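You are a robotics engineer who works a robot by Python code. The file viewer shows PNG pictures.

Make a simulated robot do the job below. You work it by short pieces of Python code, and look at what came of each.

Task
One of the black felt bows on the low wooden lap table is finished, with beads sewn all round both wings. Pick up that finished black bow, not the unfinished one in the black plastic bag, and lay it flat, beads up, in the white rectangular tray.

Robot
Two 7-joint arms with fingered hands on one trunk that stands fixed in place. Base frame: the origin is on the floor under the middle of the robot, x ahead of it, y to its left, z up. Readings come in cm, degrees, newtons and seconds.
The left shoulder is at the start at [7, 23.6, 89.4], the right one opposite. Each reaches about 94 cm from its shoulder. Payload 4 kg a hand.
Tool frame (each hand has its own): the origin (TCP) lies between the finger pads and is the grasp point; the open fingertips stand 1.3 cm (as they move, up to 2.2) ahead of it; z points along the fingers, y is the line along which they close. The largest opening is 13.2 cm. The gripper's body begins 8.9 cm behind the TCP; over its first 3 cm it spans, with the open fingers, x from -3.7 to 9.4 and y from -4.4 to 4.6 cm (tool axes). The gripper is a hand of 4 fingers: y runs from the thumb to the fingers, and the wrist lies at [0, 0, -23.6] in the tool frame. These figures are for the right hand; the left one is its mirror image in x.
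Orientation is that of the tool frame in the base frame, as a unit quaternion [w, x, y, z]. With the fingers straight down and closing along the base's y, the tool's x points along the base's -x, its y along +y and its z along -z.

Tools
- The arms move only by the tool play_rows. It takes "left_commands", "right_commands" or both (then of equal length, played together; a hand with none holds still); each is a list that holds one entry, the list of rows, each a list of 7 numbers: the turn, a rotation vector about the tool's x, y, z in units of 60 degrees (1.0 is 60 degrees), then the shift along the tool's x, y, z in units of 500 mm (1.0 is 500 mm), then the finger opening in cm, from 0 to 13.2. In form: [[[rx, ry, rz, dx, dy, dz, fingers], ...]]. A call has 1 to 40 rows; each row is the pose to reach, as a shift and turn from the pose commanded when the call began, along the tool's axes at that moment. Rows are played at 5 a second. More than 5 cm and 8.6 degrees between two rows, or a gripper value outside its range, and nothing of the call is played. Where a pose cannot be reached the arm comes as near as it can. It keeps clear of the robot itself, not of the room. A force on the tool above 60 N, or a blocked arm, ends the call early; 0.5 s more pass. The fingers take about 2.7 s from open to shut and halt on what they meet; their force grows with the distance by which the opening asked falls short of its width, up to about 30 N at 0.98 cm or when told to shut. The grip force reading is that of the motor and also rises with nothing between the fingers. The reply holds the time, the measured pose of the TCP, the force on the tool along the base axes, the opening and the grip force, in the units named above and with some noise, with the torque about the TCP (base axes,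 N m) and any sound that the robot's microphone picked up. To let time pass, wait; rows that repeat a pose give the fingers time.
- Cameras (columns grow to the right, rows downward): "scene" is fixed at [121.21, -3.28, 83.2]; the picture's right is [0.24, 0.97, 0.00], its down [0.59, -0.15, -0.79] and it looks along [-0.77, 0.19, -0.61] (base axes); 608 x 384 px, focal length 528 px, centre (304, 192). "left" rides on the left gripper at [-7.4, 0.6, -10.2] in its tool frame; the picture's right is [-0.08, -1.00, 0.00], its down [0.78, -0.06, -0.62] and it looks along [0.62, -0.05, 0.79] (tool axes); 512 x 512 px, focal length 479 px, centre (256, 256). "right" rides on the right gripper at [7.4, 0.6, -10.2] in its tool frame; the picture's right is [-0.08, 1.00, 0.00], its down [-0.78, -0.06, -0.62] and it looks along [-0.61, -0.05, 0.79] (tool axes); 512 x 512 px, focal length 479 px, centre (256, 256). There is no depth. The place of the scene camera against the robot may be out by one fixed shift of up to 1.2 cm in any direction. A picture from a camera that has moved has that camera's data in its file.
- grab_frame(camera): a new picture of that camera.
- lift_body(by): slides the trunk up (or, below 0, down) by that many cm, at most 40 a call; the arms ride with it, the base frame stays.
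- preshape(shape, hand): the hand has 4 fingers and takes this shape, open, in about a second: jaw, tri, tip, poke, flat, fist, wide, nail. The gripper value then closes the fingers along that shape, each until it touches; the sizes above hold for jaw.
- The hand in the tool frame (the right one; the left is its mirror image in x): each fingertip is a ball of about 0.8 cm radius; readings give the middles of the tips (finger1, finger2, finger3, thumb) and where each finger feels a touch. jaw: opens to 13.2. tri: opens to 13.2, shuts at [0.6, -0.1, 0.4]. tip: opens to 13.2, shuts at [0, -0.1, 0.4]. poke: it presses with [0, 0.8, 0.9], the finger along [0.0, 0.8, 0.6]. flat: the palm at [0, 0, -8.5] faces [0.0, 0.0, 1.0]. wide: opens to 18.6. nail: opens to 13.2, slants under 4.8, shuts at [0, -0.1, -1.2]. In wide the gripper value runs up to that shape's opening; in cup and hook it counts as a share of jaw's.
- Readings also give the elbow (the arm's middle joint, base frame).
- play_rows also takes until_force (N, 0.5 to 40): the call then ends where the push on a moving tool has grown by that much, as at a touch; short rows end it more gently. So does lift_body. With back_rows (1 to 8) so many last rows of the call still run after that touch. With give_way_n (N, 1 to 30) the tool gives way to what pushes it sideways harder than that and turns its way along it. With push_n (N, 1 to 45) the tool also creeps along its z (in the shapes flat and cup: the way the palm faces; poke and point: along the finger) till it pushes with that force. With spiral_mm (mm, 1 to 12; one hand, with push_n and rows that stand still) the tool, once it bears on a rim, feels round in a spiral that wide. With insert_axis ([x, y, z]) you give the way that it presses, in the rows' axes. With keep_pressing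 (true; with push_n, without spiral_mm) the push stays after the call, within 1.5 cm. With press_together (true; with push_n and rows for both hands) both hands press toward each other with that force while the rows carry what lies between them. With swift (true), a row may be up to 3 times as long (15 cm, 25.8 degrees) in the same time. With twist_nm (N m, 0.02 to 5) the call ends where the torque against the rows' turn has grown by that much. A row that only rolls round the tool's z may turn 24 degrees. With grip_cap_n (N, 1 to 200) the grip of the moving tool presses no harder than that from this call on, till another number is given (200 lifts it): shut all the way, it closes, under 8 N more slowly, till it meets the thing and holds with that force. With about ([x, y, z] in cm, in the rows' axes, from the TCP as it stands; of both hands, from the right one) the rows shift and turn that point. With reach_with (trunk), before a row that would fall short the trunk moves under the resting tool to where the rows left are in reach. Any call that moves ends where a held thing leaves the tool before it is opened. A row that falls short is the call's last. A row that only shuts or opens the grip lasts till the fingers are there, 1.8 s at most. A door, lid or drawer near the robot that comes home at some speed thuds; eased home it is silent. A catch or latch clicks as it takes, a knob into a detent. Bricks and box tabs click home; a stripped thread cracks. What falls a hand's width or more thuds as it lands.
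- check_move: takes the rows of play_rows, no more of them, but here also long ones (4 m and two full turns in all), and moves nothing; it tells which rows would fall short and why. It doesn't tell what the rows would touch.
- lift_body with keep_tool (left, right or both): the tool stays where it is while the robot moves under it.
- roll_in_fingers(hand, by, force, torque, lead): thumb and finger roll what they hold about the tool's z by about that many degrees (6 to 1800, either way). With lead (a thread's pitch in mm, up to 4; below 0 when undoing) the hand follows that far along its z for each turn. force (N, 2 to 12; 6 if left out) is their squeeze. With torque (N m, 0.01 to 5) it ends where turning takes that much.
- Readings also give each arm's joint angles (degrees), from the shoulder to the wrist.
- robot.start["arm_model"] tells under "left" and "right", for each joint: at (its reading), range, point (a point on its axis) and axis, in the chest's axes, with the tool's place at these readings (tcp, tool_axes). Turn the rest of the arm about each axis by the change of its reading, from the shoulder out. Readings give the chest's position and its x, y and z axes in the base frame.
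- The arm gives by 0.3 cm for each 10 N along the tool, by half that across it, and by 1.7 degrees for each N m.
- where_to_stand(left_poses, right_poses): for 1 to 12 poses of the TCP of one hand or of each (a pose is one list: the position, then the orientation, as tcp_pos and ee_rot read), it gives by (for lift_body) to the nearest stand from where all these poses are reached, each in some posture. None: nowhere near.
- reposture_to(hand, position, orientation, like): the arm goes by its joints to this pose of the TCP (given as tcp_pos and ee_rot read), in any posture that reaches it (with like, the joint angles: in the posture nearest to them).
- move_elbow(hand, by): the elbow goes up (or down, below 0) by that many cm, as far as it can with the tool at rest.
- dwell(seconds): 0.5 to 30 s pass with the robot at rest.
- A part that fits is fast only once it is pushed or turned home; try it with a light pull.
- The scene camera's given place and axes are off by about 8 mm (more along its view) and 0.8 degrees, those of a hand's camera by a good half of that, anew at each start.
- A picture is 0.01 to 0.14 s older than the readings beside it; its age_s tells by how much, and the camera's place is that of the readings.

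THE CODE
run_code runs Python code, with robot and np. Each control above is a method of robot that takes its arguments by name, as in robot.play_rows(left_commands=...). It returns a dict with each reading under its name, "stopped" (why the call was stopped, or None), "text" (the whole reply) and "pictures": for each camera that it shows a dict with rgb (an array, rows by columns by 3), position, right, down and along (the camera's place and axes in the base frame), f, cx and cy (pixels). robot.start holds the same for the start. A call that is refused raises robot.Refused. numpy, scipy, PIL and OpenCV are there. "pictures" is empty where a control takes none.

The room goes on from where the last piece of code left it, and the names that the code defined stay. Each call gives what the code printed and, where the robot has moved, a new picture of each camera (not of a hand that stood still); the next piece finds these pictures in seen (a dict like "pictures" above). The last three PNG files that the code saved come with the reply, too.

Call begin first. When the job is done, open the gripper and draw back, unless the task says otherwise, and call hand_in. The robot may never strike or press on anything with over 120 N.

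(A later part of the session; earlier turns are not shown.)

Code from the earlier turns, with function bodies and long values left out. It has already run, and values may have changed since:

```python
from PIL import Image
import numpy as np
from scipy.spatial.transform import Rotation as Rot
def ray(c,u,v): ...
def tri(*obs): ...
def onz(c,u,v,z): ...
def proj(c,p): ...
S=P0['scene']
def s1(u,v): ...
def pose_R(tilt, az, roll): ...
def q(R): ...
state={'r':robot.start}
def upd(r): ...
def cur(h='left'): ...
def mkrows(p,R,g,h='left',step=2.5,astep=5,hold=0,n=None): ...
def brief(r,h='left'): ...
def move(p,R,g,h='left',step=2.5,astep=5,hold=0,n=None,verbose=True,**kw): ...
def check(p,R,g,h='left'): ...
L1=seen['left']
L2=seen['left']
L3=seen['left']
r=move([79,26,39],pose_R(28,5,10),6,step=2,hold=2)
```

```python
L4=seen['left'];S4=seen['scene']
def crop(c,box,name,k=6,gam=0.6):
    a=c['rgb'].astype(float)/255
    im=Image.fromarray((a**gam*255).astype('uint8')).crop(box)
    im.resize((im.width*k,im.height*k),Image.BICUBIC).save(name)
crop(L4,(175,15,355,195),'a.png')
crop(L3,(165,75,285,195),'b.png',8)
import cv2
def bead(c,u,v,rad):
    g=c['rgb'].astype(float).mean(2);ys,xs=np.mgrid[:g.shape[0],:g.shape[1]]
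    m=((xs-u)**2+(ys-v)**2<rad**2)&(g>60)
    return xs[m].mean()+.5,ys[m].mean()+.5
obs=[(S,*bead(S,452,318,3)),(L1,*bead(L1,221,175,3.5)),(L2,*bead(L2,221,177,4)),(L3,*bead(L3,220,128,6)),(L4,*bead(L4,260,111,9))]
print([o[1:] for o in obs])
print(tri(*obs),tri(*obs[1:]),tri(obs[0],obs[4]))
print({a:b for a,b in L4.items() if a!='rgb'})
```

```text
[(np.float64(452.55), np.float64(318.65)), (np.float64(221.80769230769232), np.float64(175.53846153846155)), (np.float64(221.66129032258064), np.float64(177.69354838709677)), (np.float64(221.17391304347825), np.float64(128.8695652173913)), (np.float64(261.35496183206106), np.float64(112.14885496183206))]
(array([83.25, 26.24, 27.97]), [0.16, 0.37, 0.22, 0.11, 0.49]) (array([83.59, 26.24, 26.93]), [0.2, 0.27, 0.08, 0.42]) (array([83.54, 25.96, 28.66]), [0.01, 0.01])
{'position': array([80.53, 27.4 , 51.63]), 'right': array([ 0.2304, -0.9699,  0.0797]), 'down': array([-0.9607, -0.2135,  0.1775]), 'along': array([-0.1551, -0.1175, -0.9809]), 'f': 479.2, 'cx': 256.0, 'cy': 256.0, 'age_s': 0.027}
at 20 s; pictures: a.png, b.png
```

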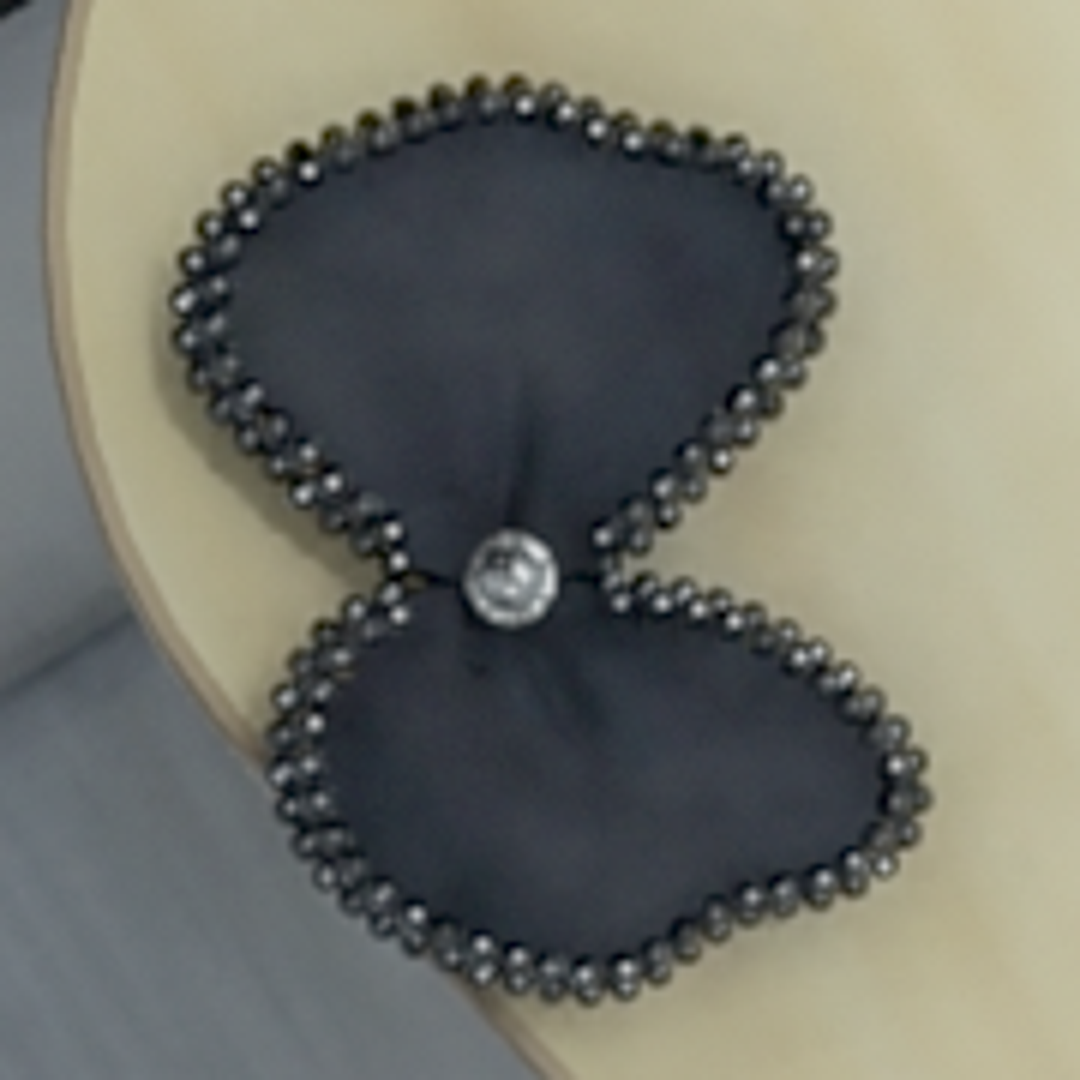

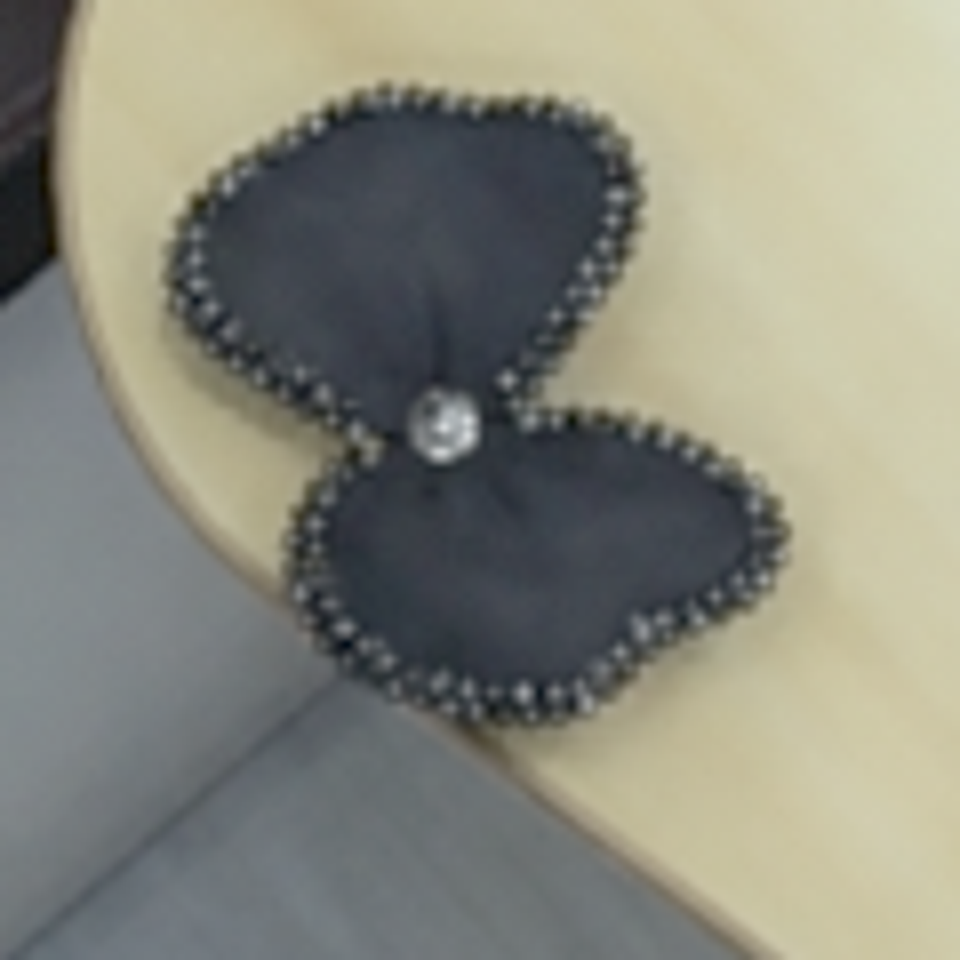

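```python
views=[]
def snap():
    upd(robot.dwell(seconds=0.5))
    r=robot.grab_frame(camera='left');upd(r)
    c=r['pictures']['left'];s=robot.grab_frame(camera='scene')['pictures']['scene']
    views.append(dict(c=c,s=s,pose=cur(),tips=state['r']['left_fingertips']))
    return c
snap()
for p,R in [([79,19,38],pose_R(30,0,-15)),([80,21,36],pose_R(35,-15,35)),([79,30,37],pose_R(35,15,10)),([78,26,35],pose_R(52,0,10)),([81.5,26,34],pose_R(28,8,12))]:
    t=check(p,R,6);print(t.split('\n')[0])
    if t.startswith('every'):
        r=move(p,R,6,step=2,verbose=False);print(r['stopped'],r['left_tcp_pos']);snap()
ims=[v['c']['rgb'] for v in views]
while len(ims)<6: ims.append(np.zeros_like(ims[0]))
Image.fromarray(np.vstack([np.hstack(ims[:3]),np.hstack(ims[3:6])])).save('m.png')
for v in views: print(proj(v['c'],[83.4,26.1,28.3]))
```

```text
every row is in reach
None [79.16, 19.2, 38.13]
every row is in reach
None [80.02, 20.91, 35.87]
every row is in reach
None [79.01, 30.04, 36.9]
every row is in reach
None [77.84, 26.01, 35.2]
every row is in reach
None [81.62, 25.96, 33.76]
[257.31004465 115.64469134]
[112.7333572  147.25806503]
[88.90247318 37.34774436]
[365.45516779 155.91048306]
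[239.78344869 157.66013153]
[251.88243135 168.30310669]
at 31 s; pictures: scene, left, m.png
```

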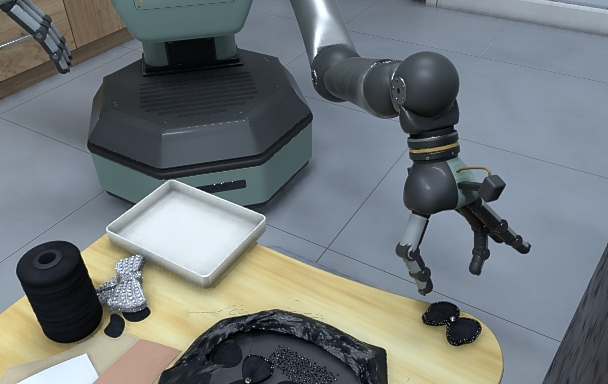

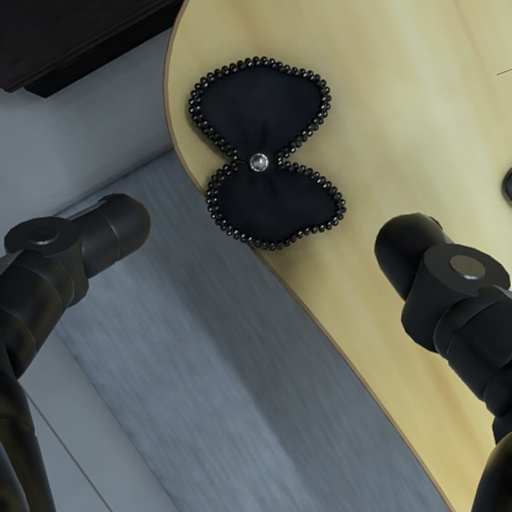

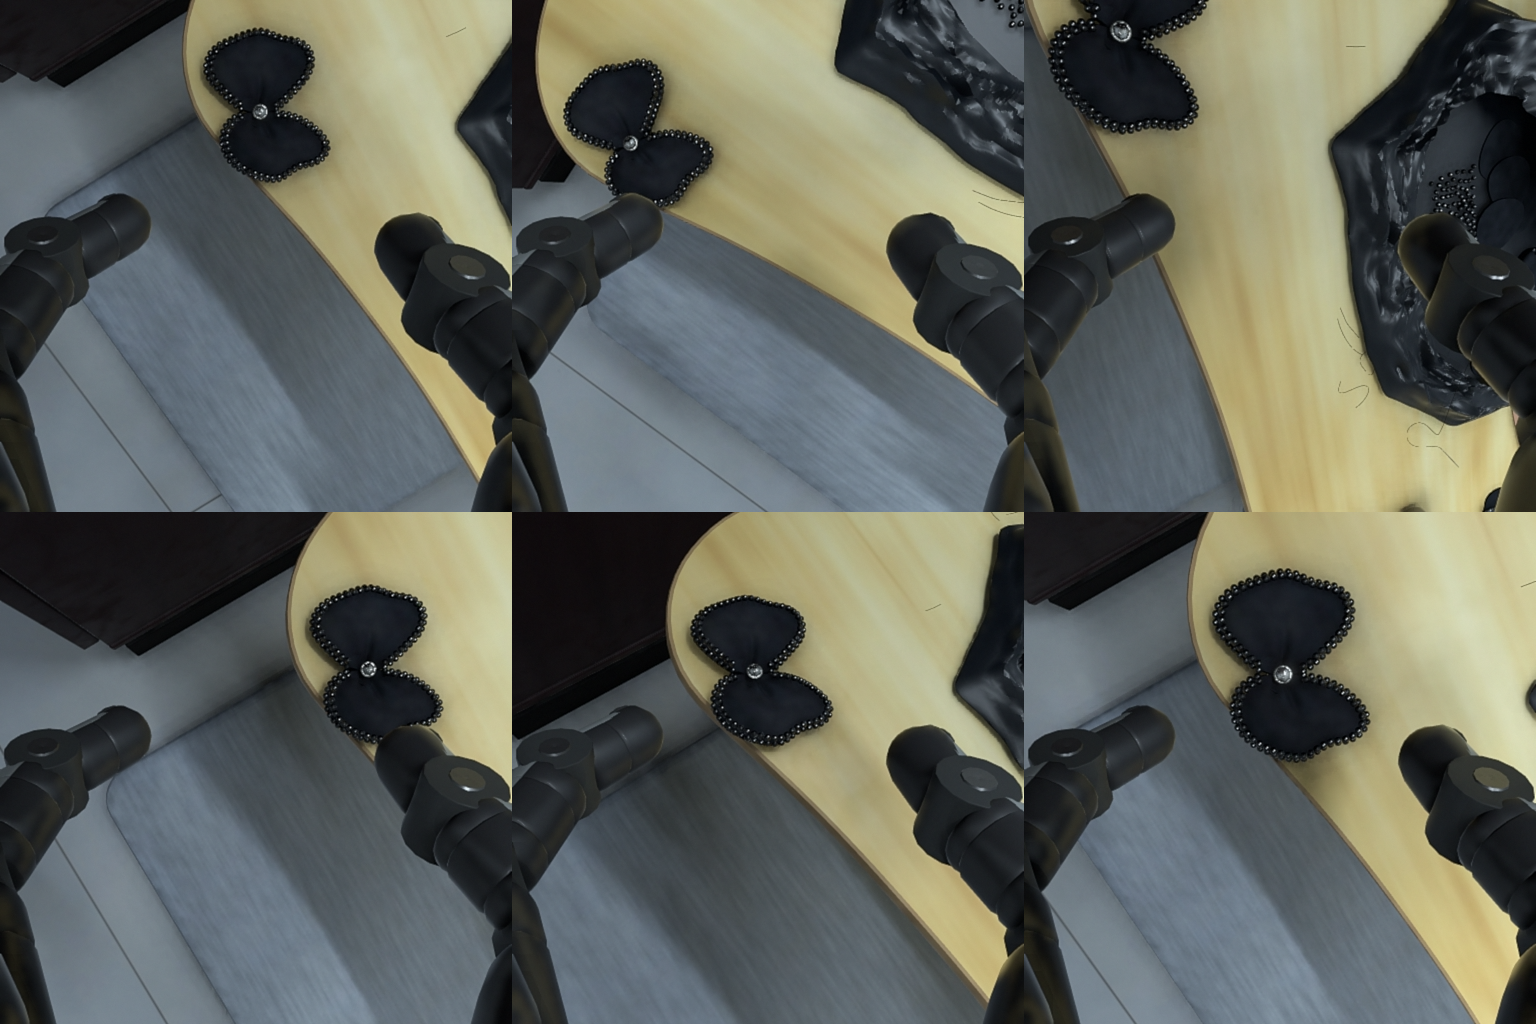

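```python
from scipy.optimize import least_squares
guess=[(260,111),(118,143),(97,31),(368,157),(242,159),(259,162)]
O=[(v['c'],*bead(v['c'],*g,9.5)) for v,g in zip(views,guess)]+obs[1:4]
print([(round(o[1],1),round(o[2],1)) for o in O])
def corr(c,x):
    M=np.array([c['right'],c['down'],c['along']]).T
    M2=M@Rot.from_rotvec(x[3:6],degrees=True).as_matrix()
    d=dict(c);d['position']=c['position']+M@x[:3];d['right'],d['down'],d['along']=M2.T
    return d
v=views[-1];p0,R0_=v['pose']
tipsW=[p0+R0_.apply(t) for t in v['tips']]
print(v['tips'],proj(v['c'],tipsW[1]),proj(v['c'],tipsW[3]))
def res(x,usetips=True):
    out=[]
    for c,u,w in O: out+=list((proj(corr(c,x),x[6:9])-(u,w))/2.0)
    if usetips:
        c=corr(v['c'],x)
        out+=list((proj(c,tipsW[1])-(122,223))/4)+list((proj(c,tipsW[3])-(408,247))/4)
    out+=list(x[:3]/0.4)+list(x[3:6]/0.5)
    return np.array(out)
for ut in (False,True):
    sol=least_squares(res,np.r_[np.zeros(6),83.4,26,28],args=(ut,));print(sol.x.round(2),sol.fun.round(1),np.sqrt(np.diag(np.linalg.inv(sol.jac.T@sol.jac))).round(2))
X=sol.x
crop(views[-1]['c'],(170,40,380,260),'a.png',5)
crop(views[4]['c'],(150,65,340,255),'b.png',5)
crop(views[-1]['c'],(0,150,512,400),'c.png',3)
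```

```text
[(np.float64(261.1), np.float64(112.2)), (np.float64(119.8), np.float64(144.1)), (np.float64(98.0), np.float64(32.6)), (np.float64(368.9), np.float64(157.3)), (np.float64(243.4), np.float64(160.4)), (np.float64(259.8), np.float64(162.9)), (np.float64(221.8), np.float64(175.5)), (np.float64(221.7), np.float64(177.7)), (np.float64(221.2), np.float64(128.9))]
[[-2.28, 9.91, -0.92], [0.01, 3.79, 0.58], [2.34, 10.27, -1.24], [0.0, -3.99, 0.39]] [112.06021498 215.20113262] [398.23434504 237.03607218]
[-0.46 -0.12  0.12  0.4   0.66 -0.24 83.84 26.15 27.58] [ 0.4  0.7 -0.2 -0.  -0.2  0.3 -0.2 -1.1 -0.3  0.3 -0.2 -0.   0.4 -0.3
  0.5  0.2  0.3 -0.5 -1.1 -0.3  0.3  0.8  1.3 -0.5] [0.15 0.22 0.16 0.21 0.21 0.34 0.19 0.14 0.2 ]
[-0.43 -0.15  0.1   0.4   0.64 -0.27 83.87 26.14 27.57] [ 0.3  0.7 -0.3 -0.1 -0.   0.5 -0.2 -1.1 -0.4  0.3 -0.2 -0.   0.4 -0.3
  0.6  0.2  0.3 -0.5 -0.1  0.   0.3 -0.1 -1.1 -0.4  0.3  0.8  1.3 -0.5] [0.09 0.09 0.13 0.2  0.21 0.31 0.09 0.08 0.17]
at 31 s; pictures: a.png, b.png, c.png
```

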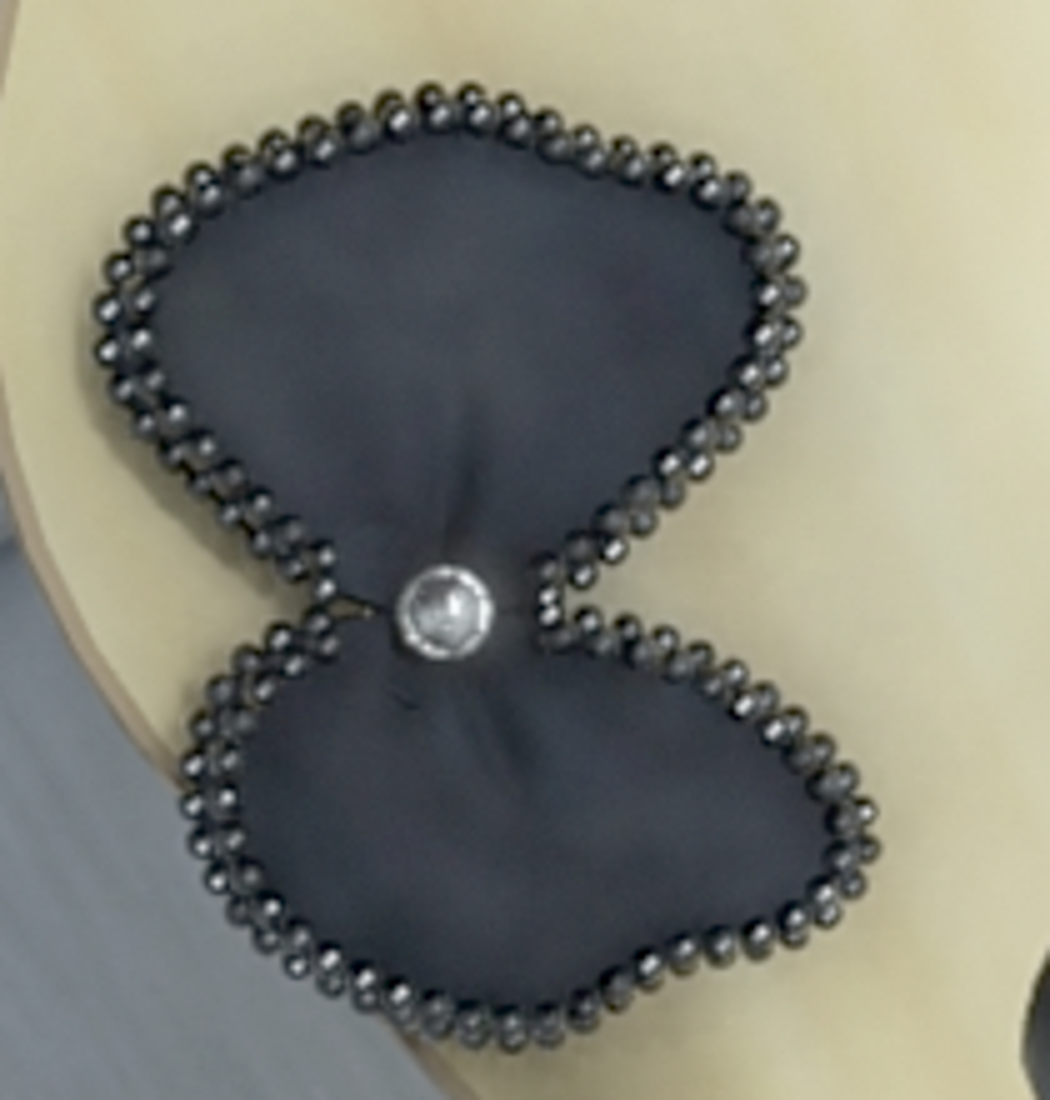

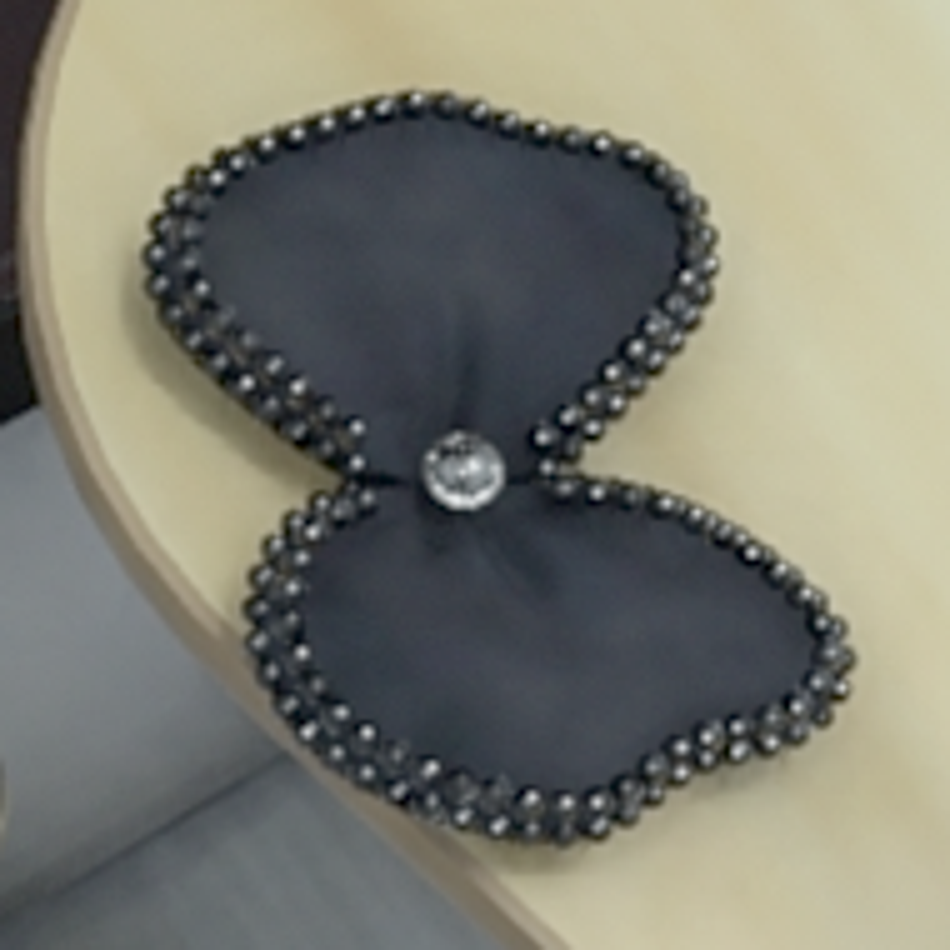

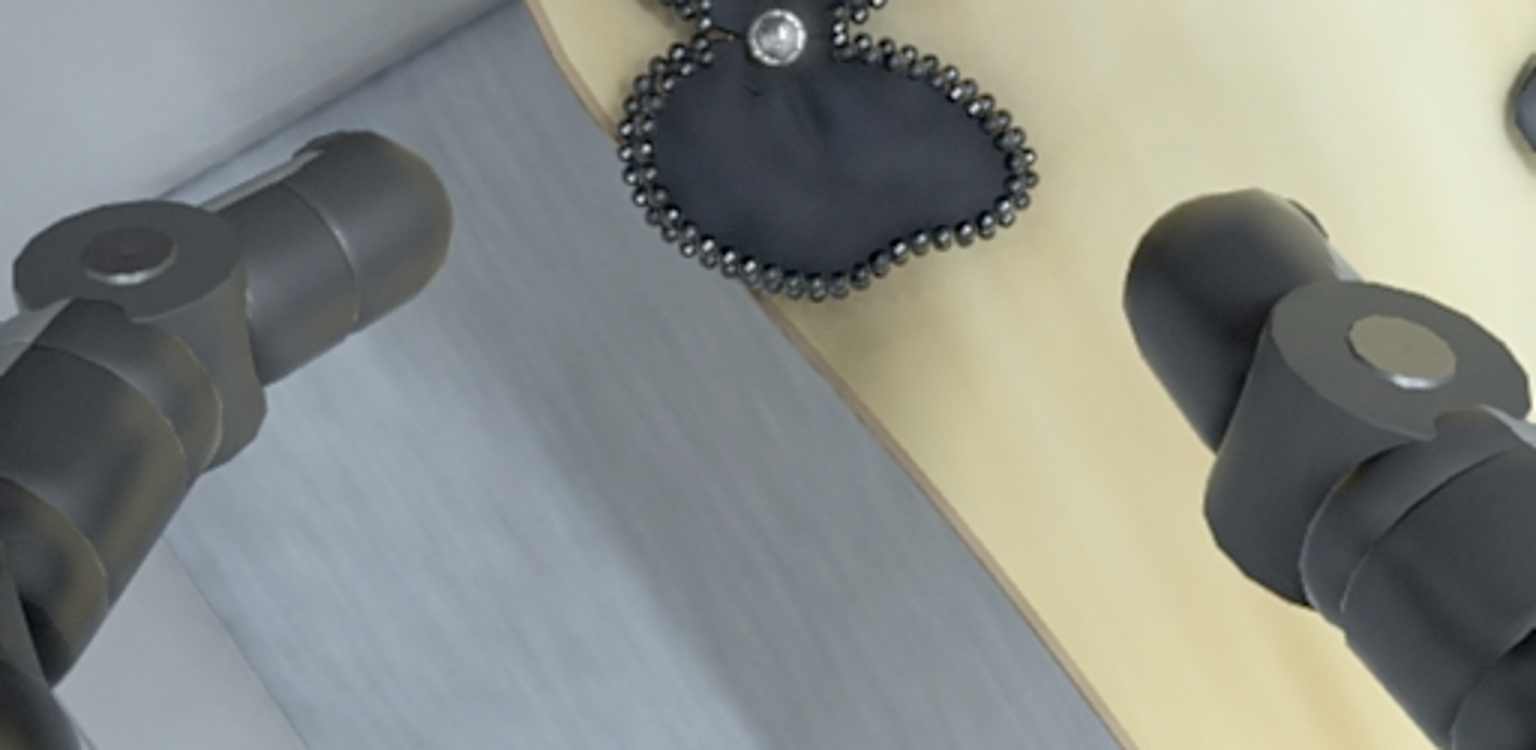

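```python
def ortho(c,z,x0=79,x1=89,y0=21,y1=31,ppc=80):
    xs=x1-(np.arange(int((x1-x0)*ppc))+.5)/ppc;ys=y1-(np.arange(int((y1-y0)*ppc))+.5)/ppc
    YY,XX=np.meshgrid(ys,xs)
    P=np.stack([XX,YY,np.full_like(XX,z)],-1)-c['position'];d=P@c['along']
    u=c['cx']+c['f']*(P@c['right'])/d-.5;w=c['cy']+c['f']*(P@c['down'])/d-.5
    return cv2.remap(c['rgb'],u.astype('f4'),w.astype('f4'),cv2.INTER_CUBIC)
# per-view small shift so the stone coincides
C=[]
for (c,u,w) in O[:6]:
    cc=corr(c,X);e=np.array([u,w])-proj(cc,X[6:9]);cc['cx']+=e[0];cc['cy']+=e[1];C.append(cc)
def sweep(x,y,h,idx):
    zs=np.arange(25.5,29,0.1);sc=[]
    for z in zs:
        ims=[cv2.GaussianBlur(ortho(C[i],z,x-h,x+h,y-h,y+h,30).mean(2),(0,0),1).ravel() for i in idx]
        sc.append(np.corrcoef(ims).mean())
    return round(zs[int(np.argmax(sc))],1),round(max(sc),2)
im=ortho(C[5],27.3);im=((im/255.)**.6*255).astype('uint8').copy()
for i in range(11):
    cv2.line(im,(i*80,0),(i*80,800),(255,0,0),1);cv2.line(im,(0,i*80),(800,i*80),(255,0,0),1)
    cv2.putText(im,str(31-i),(i*80+2,12),0,.4,(0,0,255));cv2.putText(im,str(89-i),(2,i*80+12),0,.4,(0,0,255))
Image.fromarray(im).save('a.png')
for n,(x,y) in dict(far=(87.7,27),farL=(86,29.3),farR=(86.8,24.5),notchL=(84,27.6),notchR=(83.7,24.7),nearR=(81.8,22.7),edge=(87.5,30.4),edge2=(79,24.2)).items():
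    print(n,sweep(x,y,0.6,[0,1,3,4,5]),sweep(x,y,0.6,[0,1,4,5]))
print('bag corner',tri((C[0],456,126),(C[1],835-512,66),(C[2],1329-1024,147),(C[4],953-512,690-512)))
print('mark',tri((C[0],456,32),(C[2],1355-1024,46),(C[4],933-512,607-512)))
```

```text
far (np.float64(27.6), np.float64(0.96)) (np.float64(27.6), np.float64(0.97))
farL (np.float64(27.4), np.float64(0.97)) (np.float64(27.4), np.float64(0.97))
farR (np.float64(27.4), np.float64(0.94)) (np.float64(27.4), np.float64(0.94))
notchL (np.float64(26.9), np.float64(0.88)) (np.float64(26.9), np.float64(0.88))
notchR (np.float64(27.7), np.float64(0.86)) (np.float64(27.7), np.float64(0.85))
nearR (np.float64(27.5), np.float64(0.71)) (np.float64(27.4), np.float64(0.96))
edge (np.float64(26.9), np.float64(0.96)) (np.float64(26.8), np.float64(0.96))
edge2 (np.float64(26.5), np.float64(0.31)) (np.float64(26.7), np.float64(0.44))
bag corner (array([85.8 , 16.1 , 26.91]), [0.01, 0.14, 0.14, 0.03])
mark (array([90.14, 17.55, 26.94]), [0.03, 0.03, 0.02])
at 31 s; pictures: a.png
```

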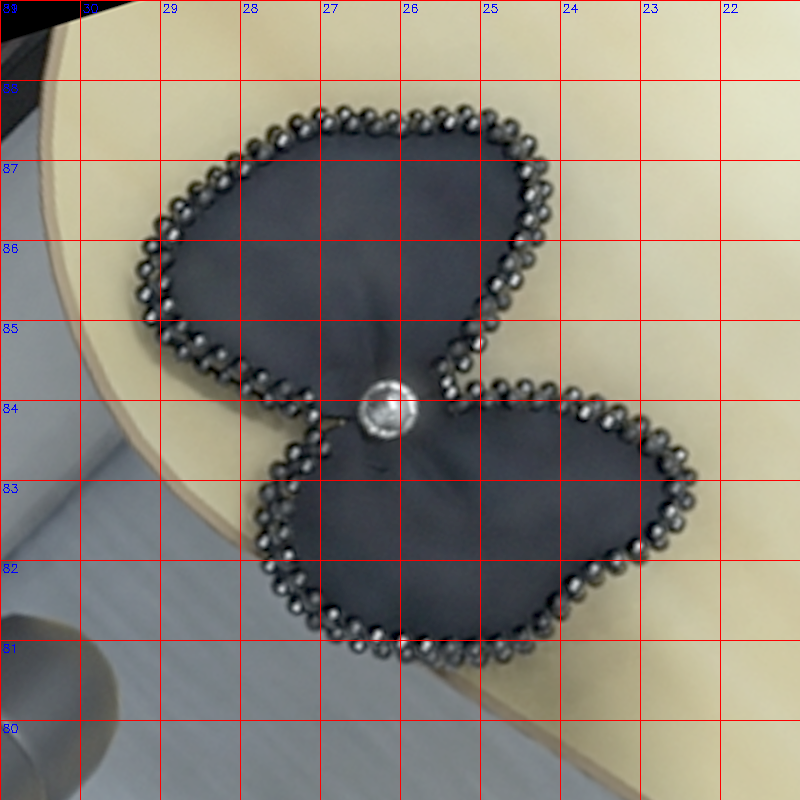

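```python
Rg=pose_R(27,20.5,20.5);pg=np.array([83.95,26.03,28.2])
print(check(pg,Rg,4.4))
r=move(pg+[0,0,2.2],Rg,4.4,step=1,astep=3,hold=3)
print(r['left_fingertips'])
def tipsw():
    p,R=cur();return [np.round(p+R.apply(t),2) for t in state['r']['left_fingertips']]
print(tipsw())
```

```text
every row is in reach
left fingertips at the last pose, as now bent (base frame): [[81.9, 35.8, 30.2], [82.8, 29.6, 27.8], [77.8, 34.7, 28.5], [85.4, 22.3, 28.0]]
stopped: None
  tcp_pos [83.81, 25.98, 30.6]
  ee_rot [0.231, -0.171, 0.957, 0.044]
  ft_force [0.2, 0.7, -0.1]
  gripper_width 4.32
  grip_force 0.2
  joint angles [60.5, 1.5, -10.6, 47.4, 15.5, -82.5, 100.6]
  elbow [38.84, 23.98, 43.83]
  chest [0.27, -0.09, 58.34]
[[-2.28, 9.83, -0.8], [0.06, 2.9, 0.5], [2.34, 10.27, -1.24], [0.04, -3.14, 0.47]]
[array([81.96, 35.77, 32.4 ]), array([82.97, 28.76, 30.14]), array([77.76, 34.69, 30.69]), array([85.07, 23.1 , 30.15])]
at 33 s; pictures: scene, left
```

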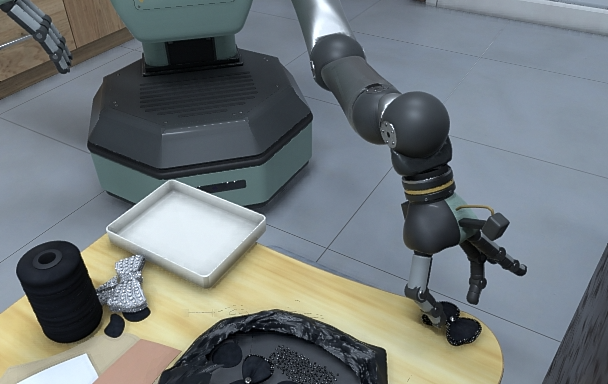

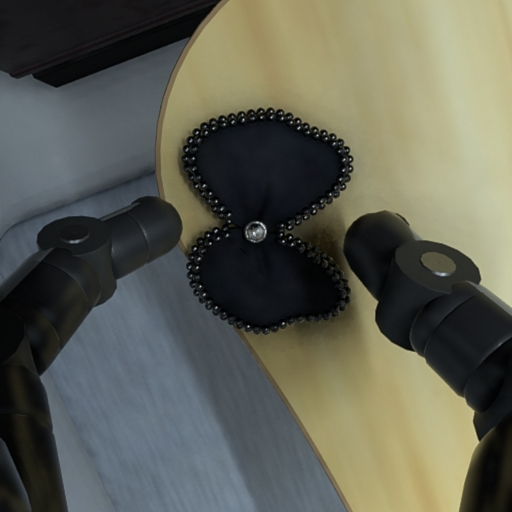

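```python
def topview(c,name,z=27.4):
    cc=corr(c,X);im=ortho(cc,z);im=((im/255.)**.6*255).astype('uint8').copy()
    T=tipsw()
    for t,rad in ((T[1],.8),(T[3],.9)):
        cv2.circle(im,(int((31-t[1])*80),int((89-t[0])*80)),int(rad*80),(255,0,0),2)
    cv2.line(im,(int((31-T[1][1])*80),int((89-T[1][0])*80)),(int((31-T[3][1])*80),int((89-T[3][0])*80)),(0,255,0),1)
    Image.fromarray(im).save(name)
topview(seen['left'],'a.png')
print(onz(corr(seen['left'],X),*bead(seen['left'],255,231,12),27.57))
r=move([84.0,26.03,29.3],Rg,4.4,step=0.5,hold=3,until_force=3)
print(tipsw())
c=robot.grab_frame(camera='left')['pictures']['left'];topview(c,'b.png')
print(onz(corr(c,X),*bead(c,*proj(corr(c,X),X[6:9]),14),27.57))
```

```text
[83.77 26.22 27.57]
stopped: None
  tcp_pos [84.08, 26.0, 29.28]
  ee_rot [0.229, -0.171, 0.957, 0.04]
  ft_force [0.0, -0.3, -0.3]
  gripper_width 4.32
  grip_force 0.1
  joint angles [60.3, 1.1, -9.7, 45.9, 15.3, -80.8, 100.5]
  elbow [38.5, 23.51, 43.49]
  chest [0.27, -0.09, 58.34]
[array([82.25, 35.8 , 31.01]), array([83.24, 28.78, 28.8 ]), array([78.04, 34.72, 29.31]), array([85.33, 23.11, 28.85])]
[83.83 26.06 27.57]
at 35 s; pictures: scene, left, a.png, b.png
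```

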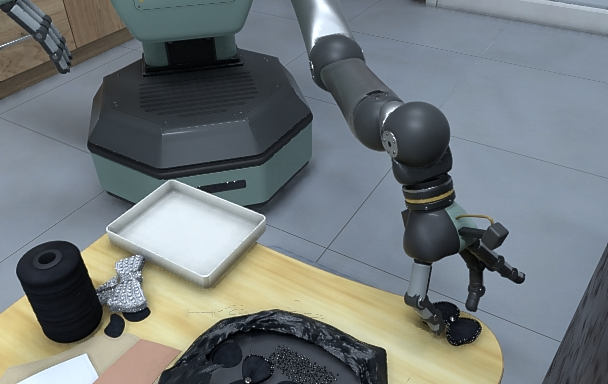

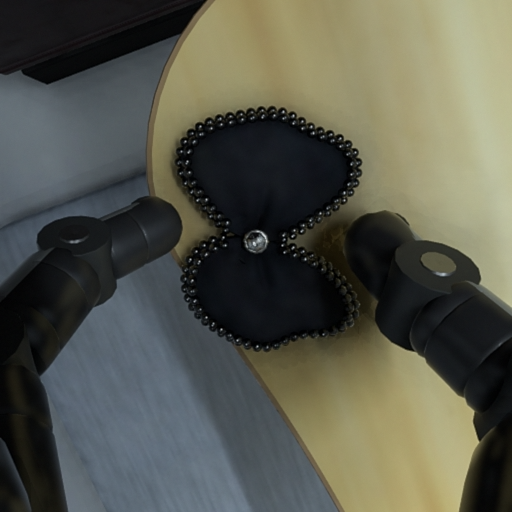

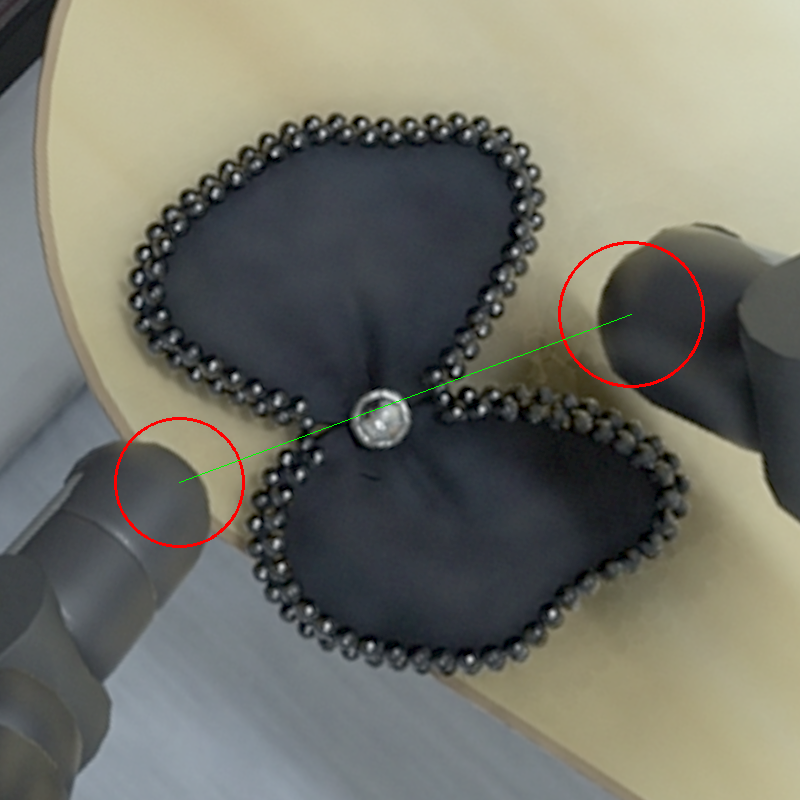

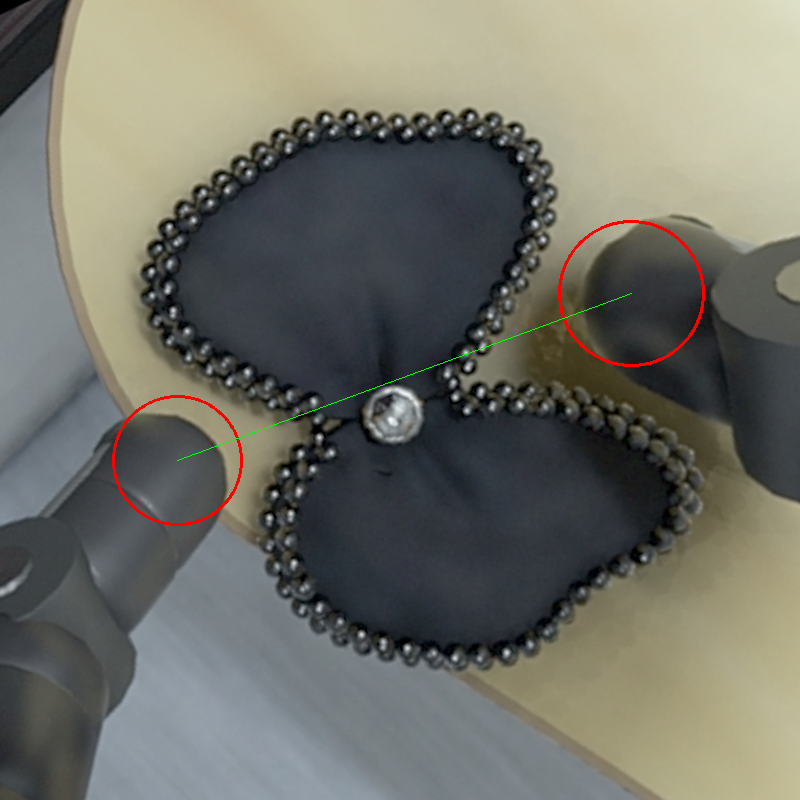

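```python
r=move([83.95,26.0,27.8],Rg,4.4,step=0.12,until_force=2)
print(r['text']);print(tipsw())
```

```text
stopped: stopped in row 9 (left hand): the force on the tool changed by as much as was asked; the commanded pose now lies on the row's line, as far along as the tool got
  tcp_pos [83.93, 25.99, 28.47]
  ee_rot [0.228, -0.176, 0.957, 0.041]
  ft_force [0.1, -0.8, 0.8]
  gripper_width 4.39
  grip_force 0.1
  joint angles [59.9, 1.0, -9.8, 45.4, 15.7, -80.1, 100.8]
  elbow [38.62, 23.97, 43.27]
  chest [0.26, -0.09, 58.34]
time: 37.0
left_tcp_pos: [83.93, 25.99, 28.47]
left_ee_rot: [0.228, -0.176, 0.957, 0.041]
left_ft_force: [0.1, -0.8, 0.8]
left_wrist_torque: [-0.08, -0.04, -0.01]
left_gripper_width: 4.39
left_grip_force: 0.1
left_shape: tip
left_fingertips: [[-2.28, 9.83, -0.8], [-0.03, 3.07, 0.47], [2.34, 10.27, -1.24], [0.04, -3.14, 0.47]]
left_touch: [-, -, -, [0.62, -3.58, 1.4]]
left_joint angles: [59.9, 1.0, -9.8, 45.4, 15.7, -80.1, 100.8]
left_elbow: [38.62, 23.97, 43.27]
right_tcp_pos: [41.96, -26.95, 51.01]
right_ee_rot: [-0.001, 0.0, 1.0, 0.0]
right_ft_force: [0.2, 0.0, 0.5]
right_wrist_torque: [-0.04, -0.01, 0.02]
right_gripper_width: 13.19
right_grip_force: 0.2
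right_shape: jaw
right_fingertips: [[2.36, 7.39, 0.53], [0.0, 7.39, 0.47], [-2.28, 7.25, 0.5], [-0.06, -7.52, 0.4]]
right_joint angles: [156.9, 44.7, -130.4, 119.8, -80.5, 43.2, 62.1]
right_elbow: [19.36, -46.1, 82.07]
left joints allow a turn about the tool's z of: [350.0, -120.0]
trunk travel left (down, up): [-6.2, 87.8]
chest position: [0.26, -0.09, 58.34]
chest axes: [[1.0, 0.0, -0.0037], [0.0, 1.0, 0.0007], [0.0037, -0.0007, 1.0]]
stopped in row 9 (left hand): the force on the tool changed by as much as was asked; the commanded pose now lies on the row's line, as far along as the tool got
[array([82.  , 35.78, 30.19]), array([83.06, 28.94, 28.06]), array([77.81, 34.65, 28.5 ]), array([85.21, 23.12, 28.04])]
at 37 s; pictures: scene, left
```

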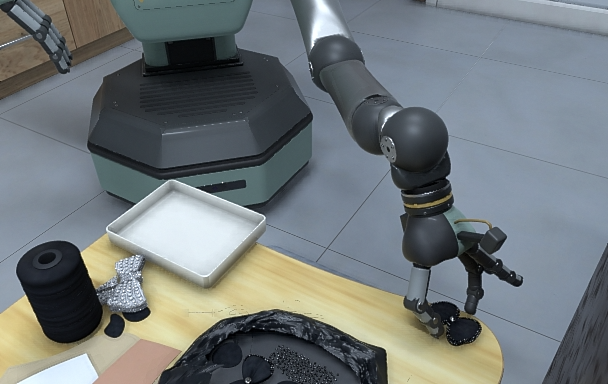

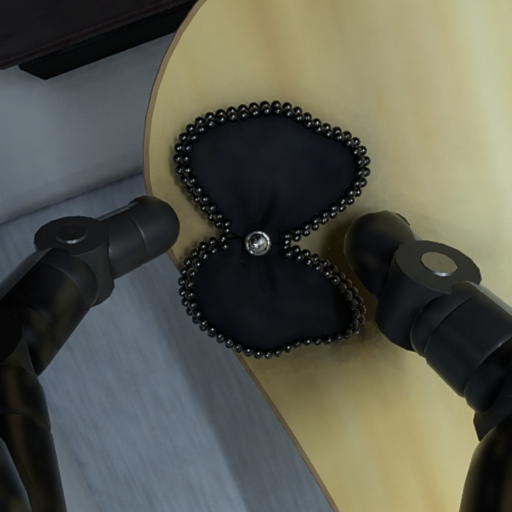

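```python
p,R=cur();piv=p+R.apply([0.62,-3.58,1.4])
ax=np.array([np.cos(np.radians(20.5)),np.sin(np.radians(20.5)),0])
dR=Rot.from_rotvec(-2.0*ax,degrees=True)
r=move(piv+dR.apply(p-piv),dR*R,4.4,n=5,hold=2,until_force=2)
print(r.get('left_touch'),tipsw())
rows=[[0,0,0,0,0,0,g] for g in (4.0,3.6,3.2,2.8,2.4,2.0,1.5,1.0,1.0,1.0,1.0)]
r=upd(robot.play_rows(left_commands=[rows],grip_cap_n=5))
print(r['text']);print(tipsw())
```

```text
stopped: stopped in row 5 (left hand): the force on the tool changed by as much as was asked; the commanded pose now lies on the row's line, as far along as the tool got
  tcp_pos [83.9, 25.96, 28.55]
  ee_rot [0.23, -0.179, 0.956, 0.031]
  ft_force [0.1, -0.6, 1.5]
  gripper_width 4.38
  grip_force 0.1
  joint angles [59.2, 1.0, -8.4, 46.6, 15.6, -80.0, 100.5]
  elbow [38.59, 23.7, 43.1]
  chest [0.26, -0.09, 58.34]
[None, [0.42, 2.98, 1.39], None, None] [array([81.94, 35.78, 30.07]), array([83.03, 28.9 , 28.07]), array([77.76, 34.61, 28.36]), array([85.19, 23.08, 28.19])]
time: 42.1
left_tcp_pos: [83.91, 25.92, 28.53]
left_ee_rot: [0.232, -0.179, 0.956, 0.031]
left_ft_force: [0.1, 0.0, 1.2]
left_mean force: [-0.1, -0.05, 0.65]
left_wrist_torque: [-0.01, 0.0, -0.03]
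left_gripper_width: 1.74
left_grip_force: 3.1
left_shape: tip
left_fingertips: [[-2.31, 9.23, -0.39], [-0.07, 1.2, 0.4], [2.34, 9.1, -0.34], [-0.01, -1.92, 0.18]]
left_touch: [-, [-0.09, 1.05, 1.14], -, [-0.22, -2.05, 1.3]]
left_joint angles: [59.2, 0.9, -8.4, 46.6, 15.6, -79.9, 100.5]
left_elbow: [38.59, 23.7, 43.1]
right_tcp_pos: [41.96, -26.95, 51.02]
right_ee_rot: [0.0, 0.0, 1.0, 0.0]
right_ft_force: [0.2, 0.7, -0.1]
right_mean force: [-0.11, 0.01, -0.01]
right_wrist_torque: [-0.01, -0.03, 0.0]
right_gripper_width: 13.19
right_grip_force: 0.1
right_shape: jaw
right_fingertips: [[2.36, 7.39, 0.53], [0.0, 7.39, 0.47], [-2.28, 7.25, 0.5], [-0.06, -7.52, 0.4]]
right_joint angles: [156.9, 44.7, -130.4, 119.8, -80.5, 43.2, 62.1]
right_elbow: [19.36, -46.1, 82.07]
left joints allow a turn about the tool's z of: [360.0, -130.0]
trunk travel left (down, up): [-6.2, 87.8]
chest position: [0.26, -0.09, 58.34]
chest axes: [[1.0, 0.0, -0.0035], [0.0, 1.0, 0.0007], [0.0035, -0.0007, 1.0]]
[array([82.37, 35.24, 29.71]), array([83.71, 27.12, 28.18]), array([78.58, 33.6 , 27.55]), array([84.68, 24.16, 28.42])]
at 42 s; pictures: scene, left
```

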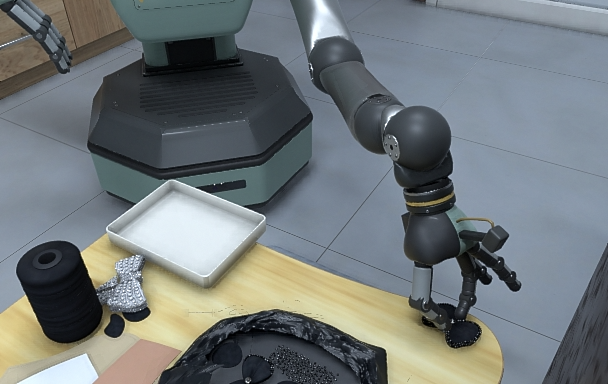

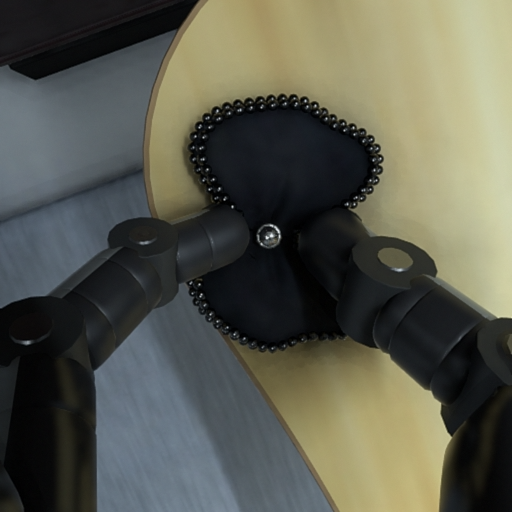

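```python
crop(seen['left'],(150,80,420,370),'a.png',4,0.5)
crop(seen['scene'],(395,265,515,365),'b.png',8,0.6)
p,R=cur()
r=move(p+[0,0,0.9],R,1.0,n=6,hold=2)
print(r['left_fingertips'],r.get('left_touch'))
c=robot.grab_frame(camera='left')['pictures']['left'];crop(c,(150,80,420,370),'c.png',4,0.5)
```

```text
stopped: stopped in row 5 (left hand): the held thing left the tool; the commanded pose is now the measured one
  tcp_pos [83.92, 26.04, 28.69]
  ee_rot [0.231, -0.178, 0.956, 0.03]
  ft_force [-0.3, 0.6, 0.1]
  gripper_width 1.14
  grip_force 3.8
  joint angles [59.3, 0.9, -8.5, 46.8, 15.7, -80.3, 100.4]
  elbow [38.43, 23.4, 42.79]
  chest [0.27, -0.09, 58.34]
[[-2.26, 9.82, -0.88], [0.0, 0.91, 0.38], [2.28, 9.69, -0.67], [0.02, -1.43, 0.35]] None
at 43 s; pictures: scene, left, a.png, b.png, c.png
```

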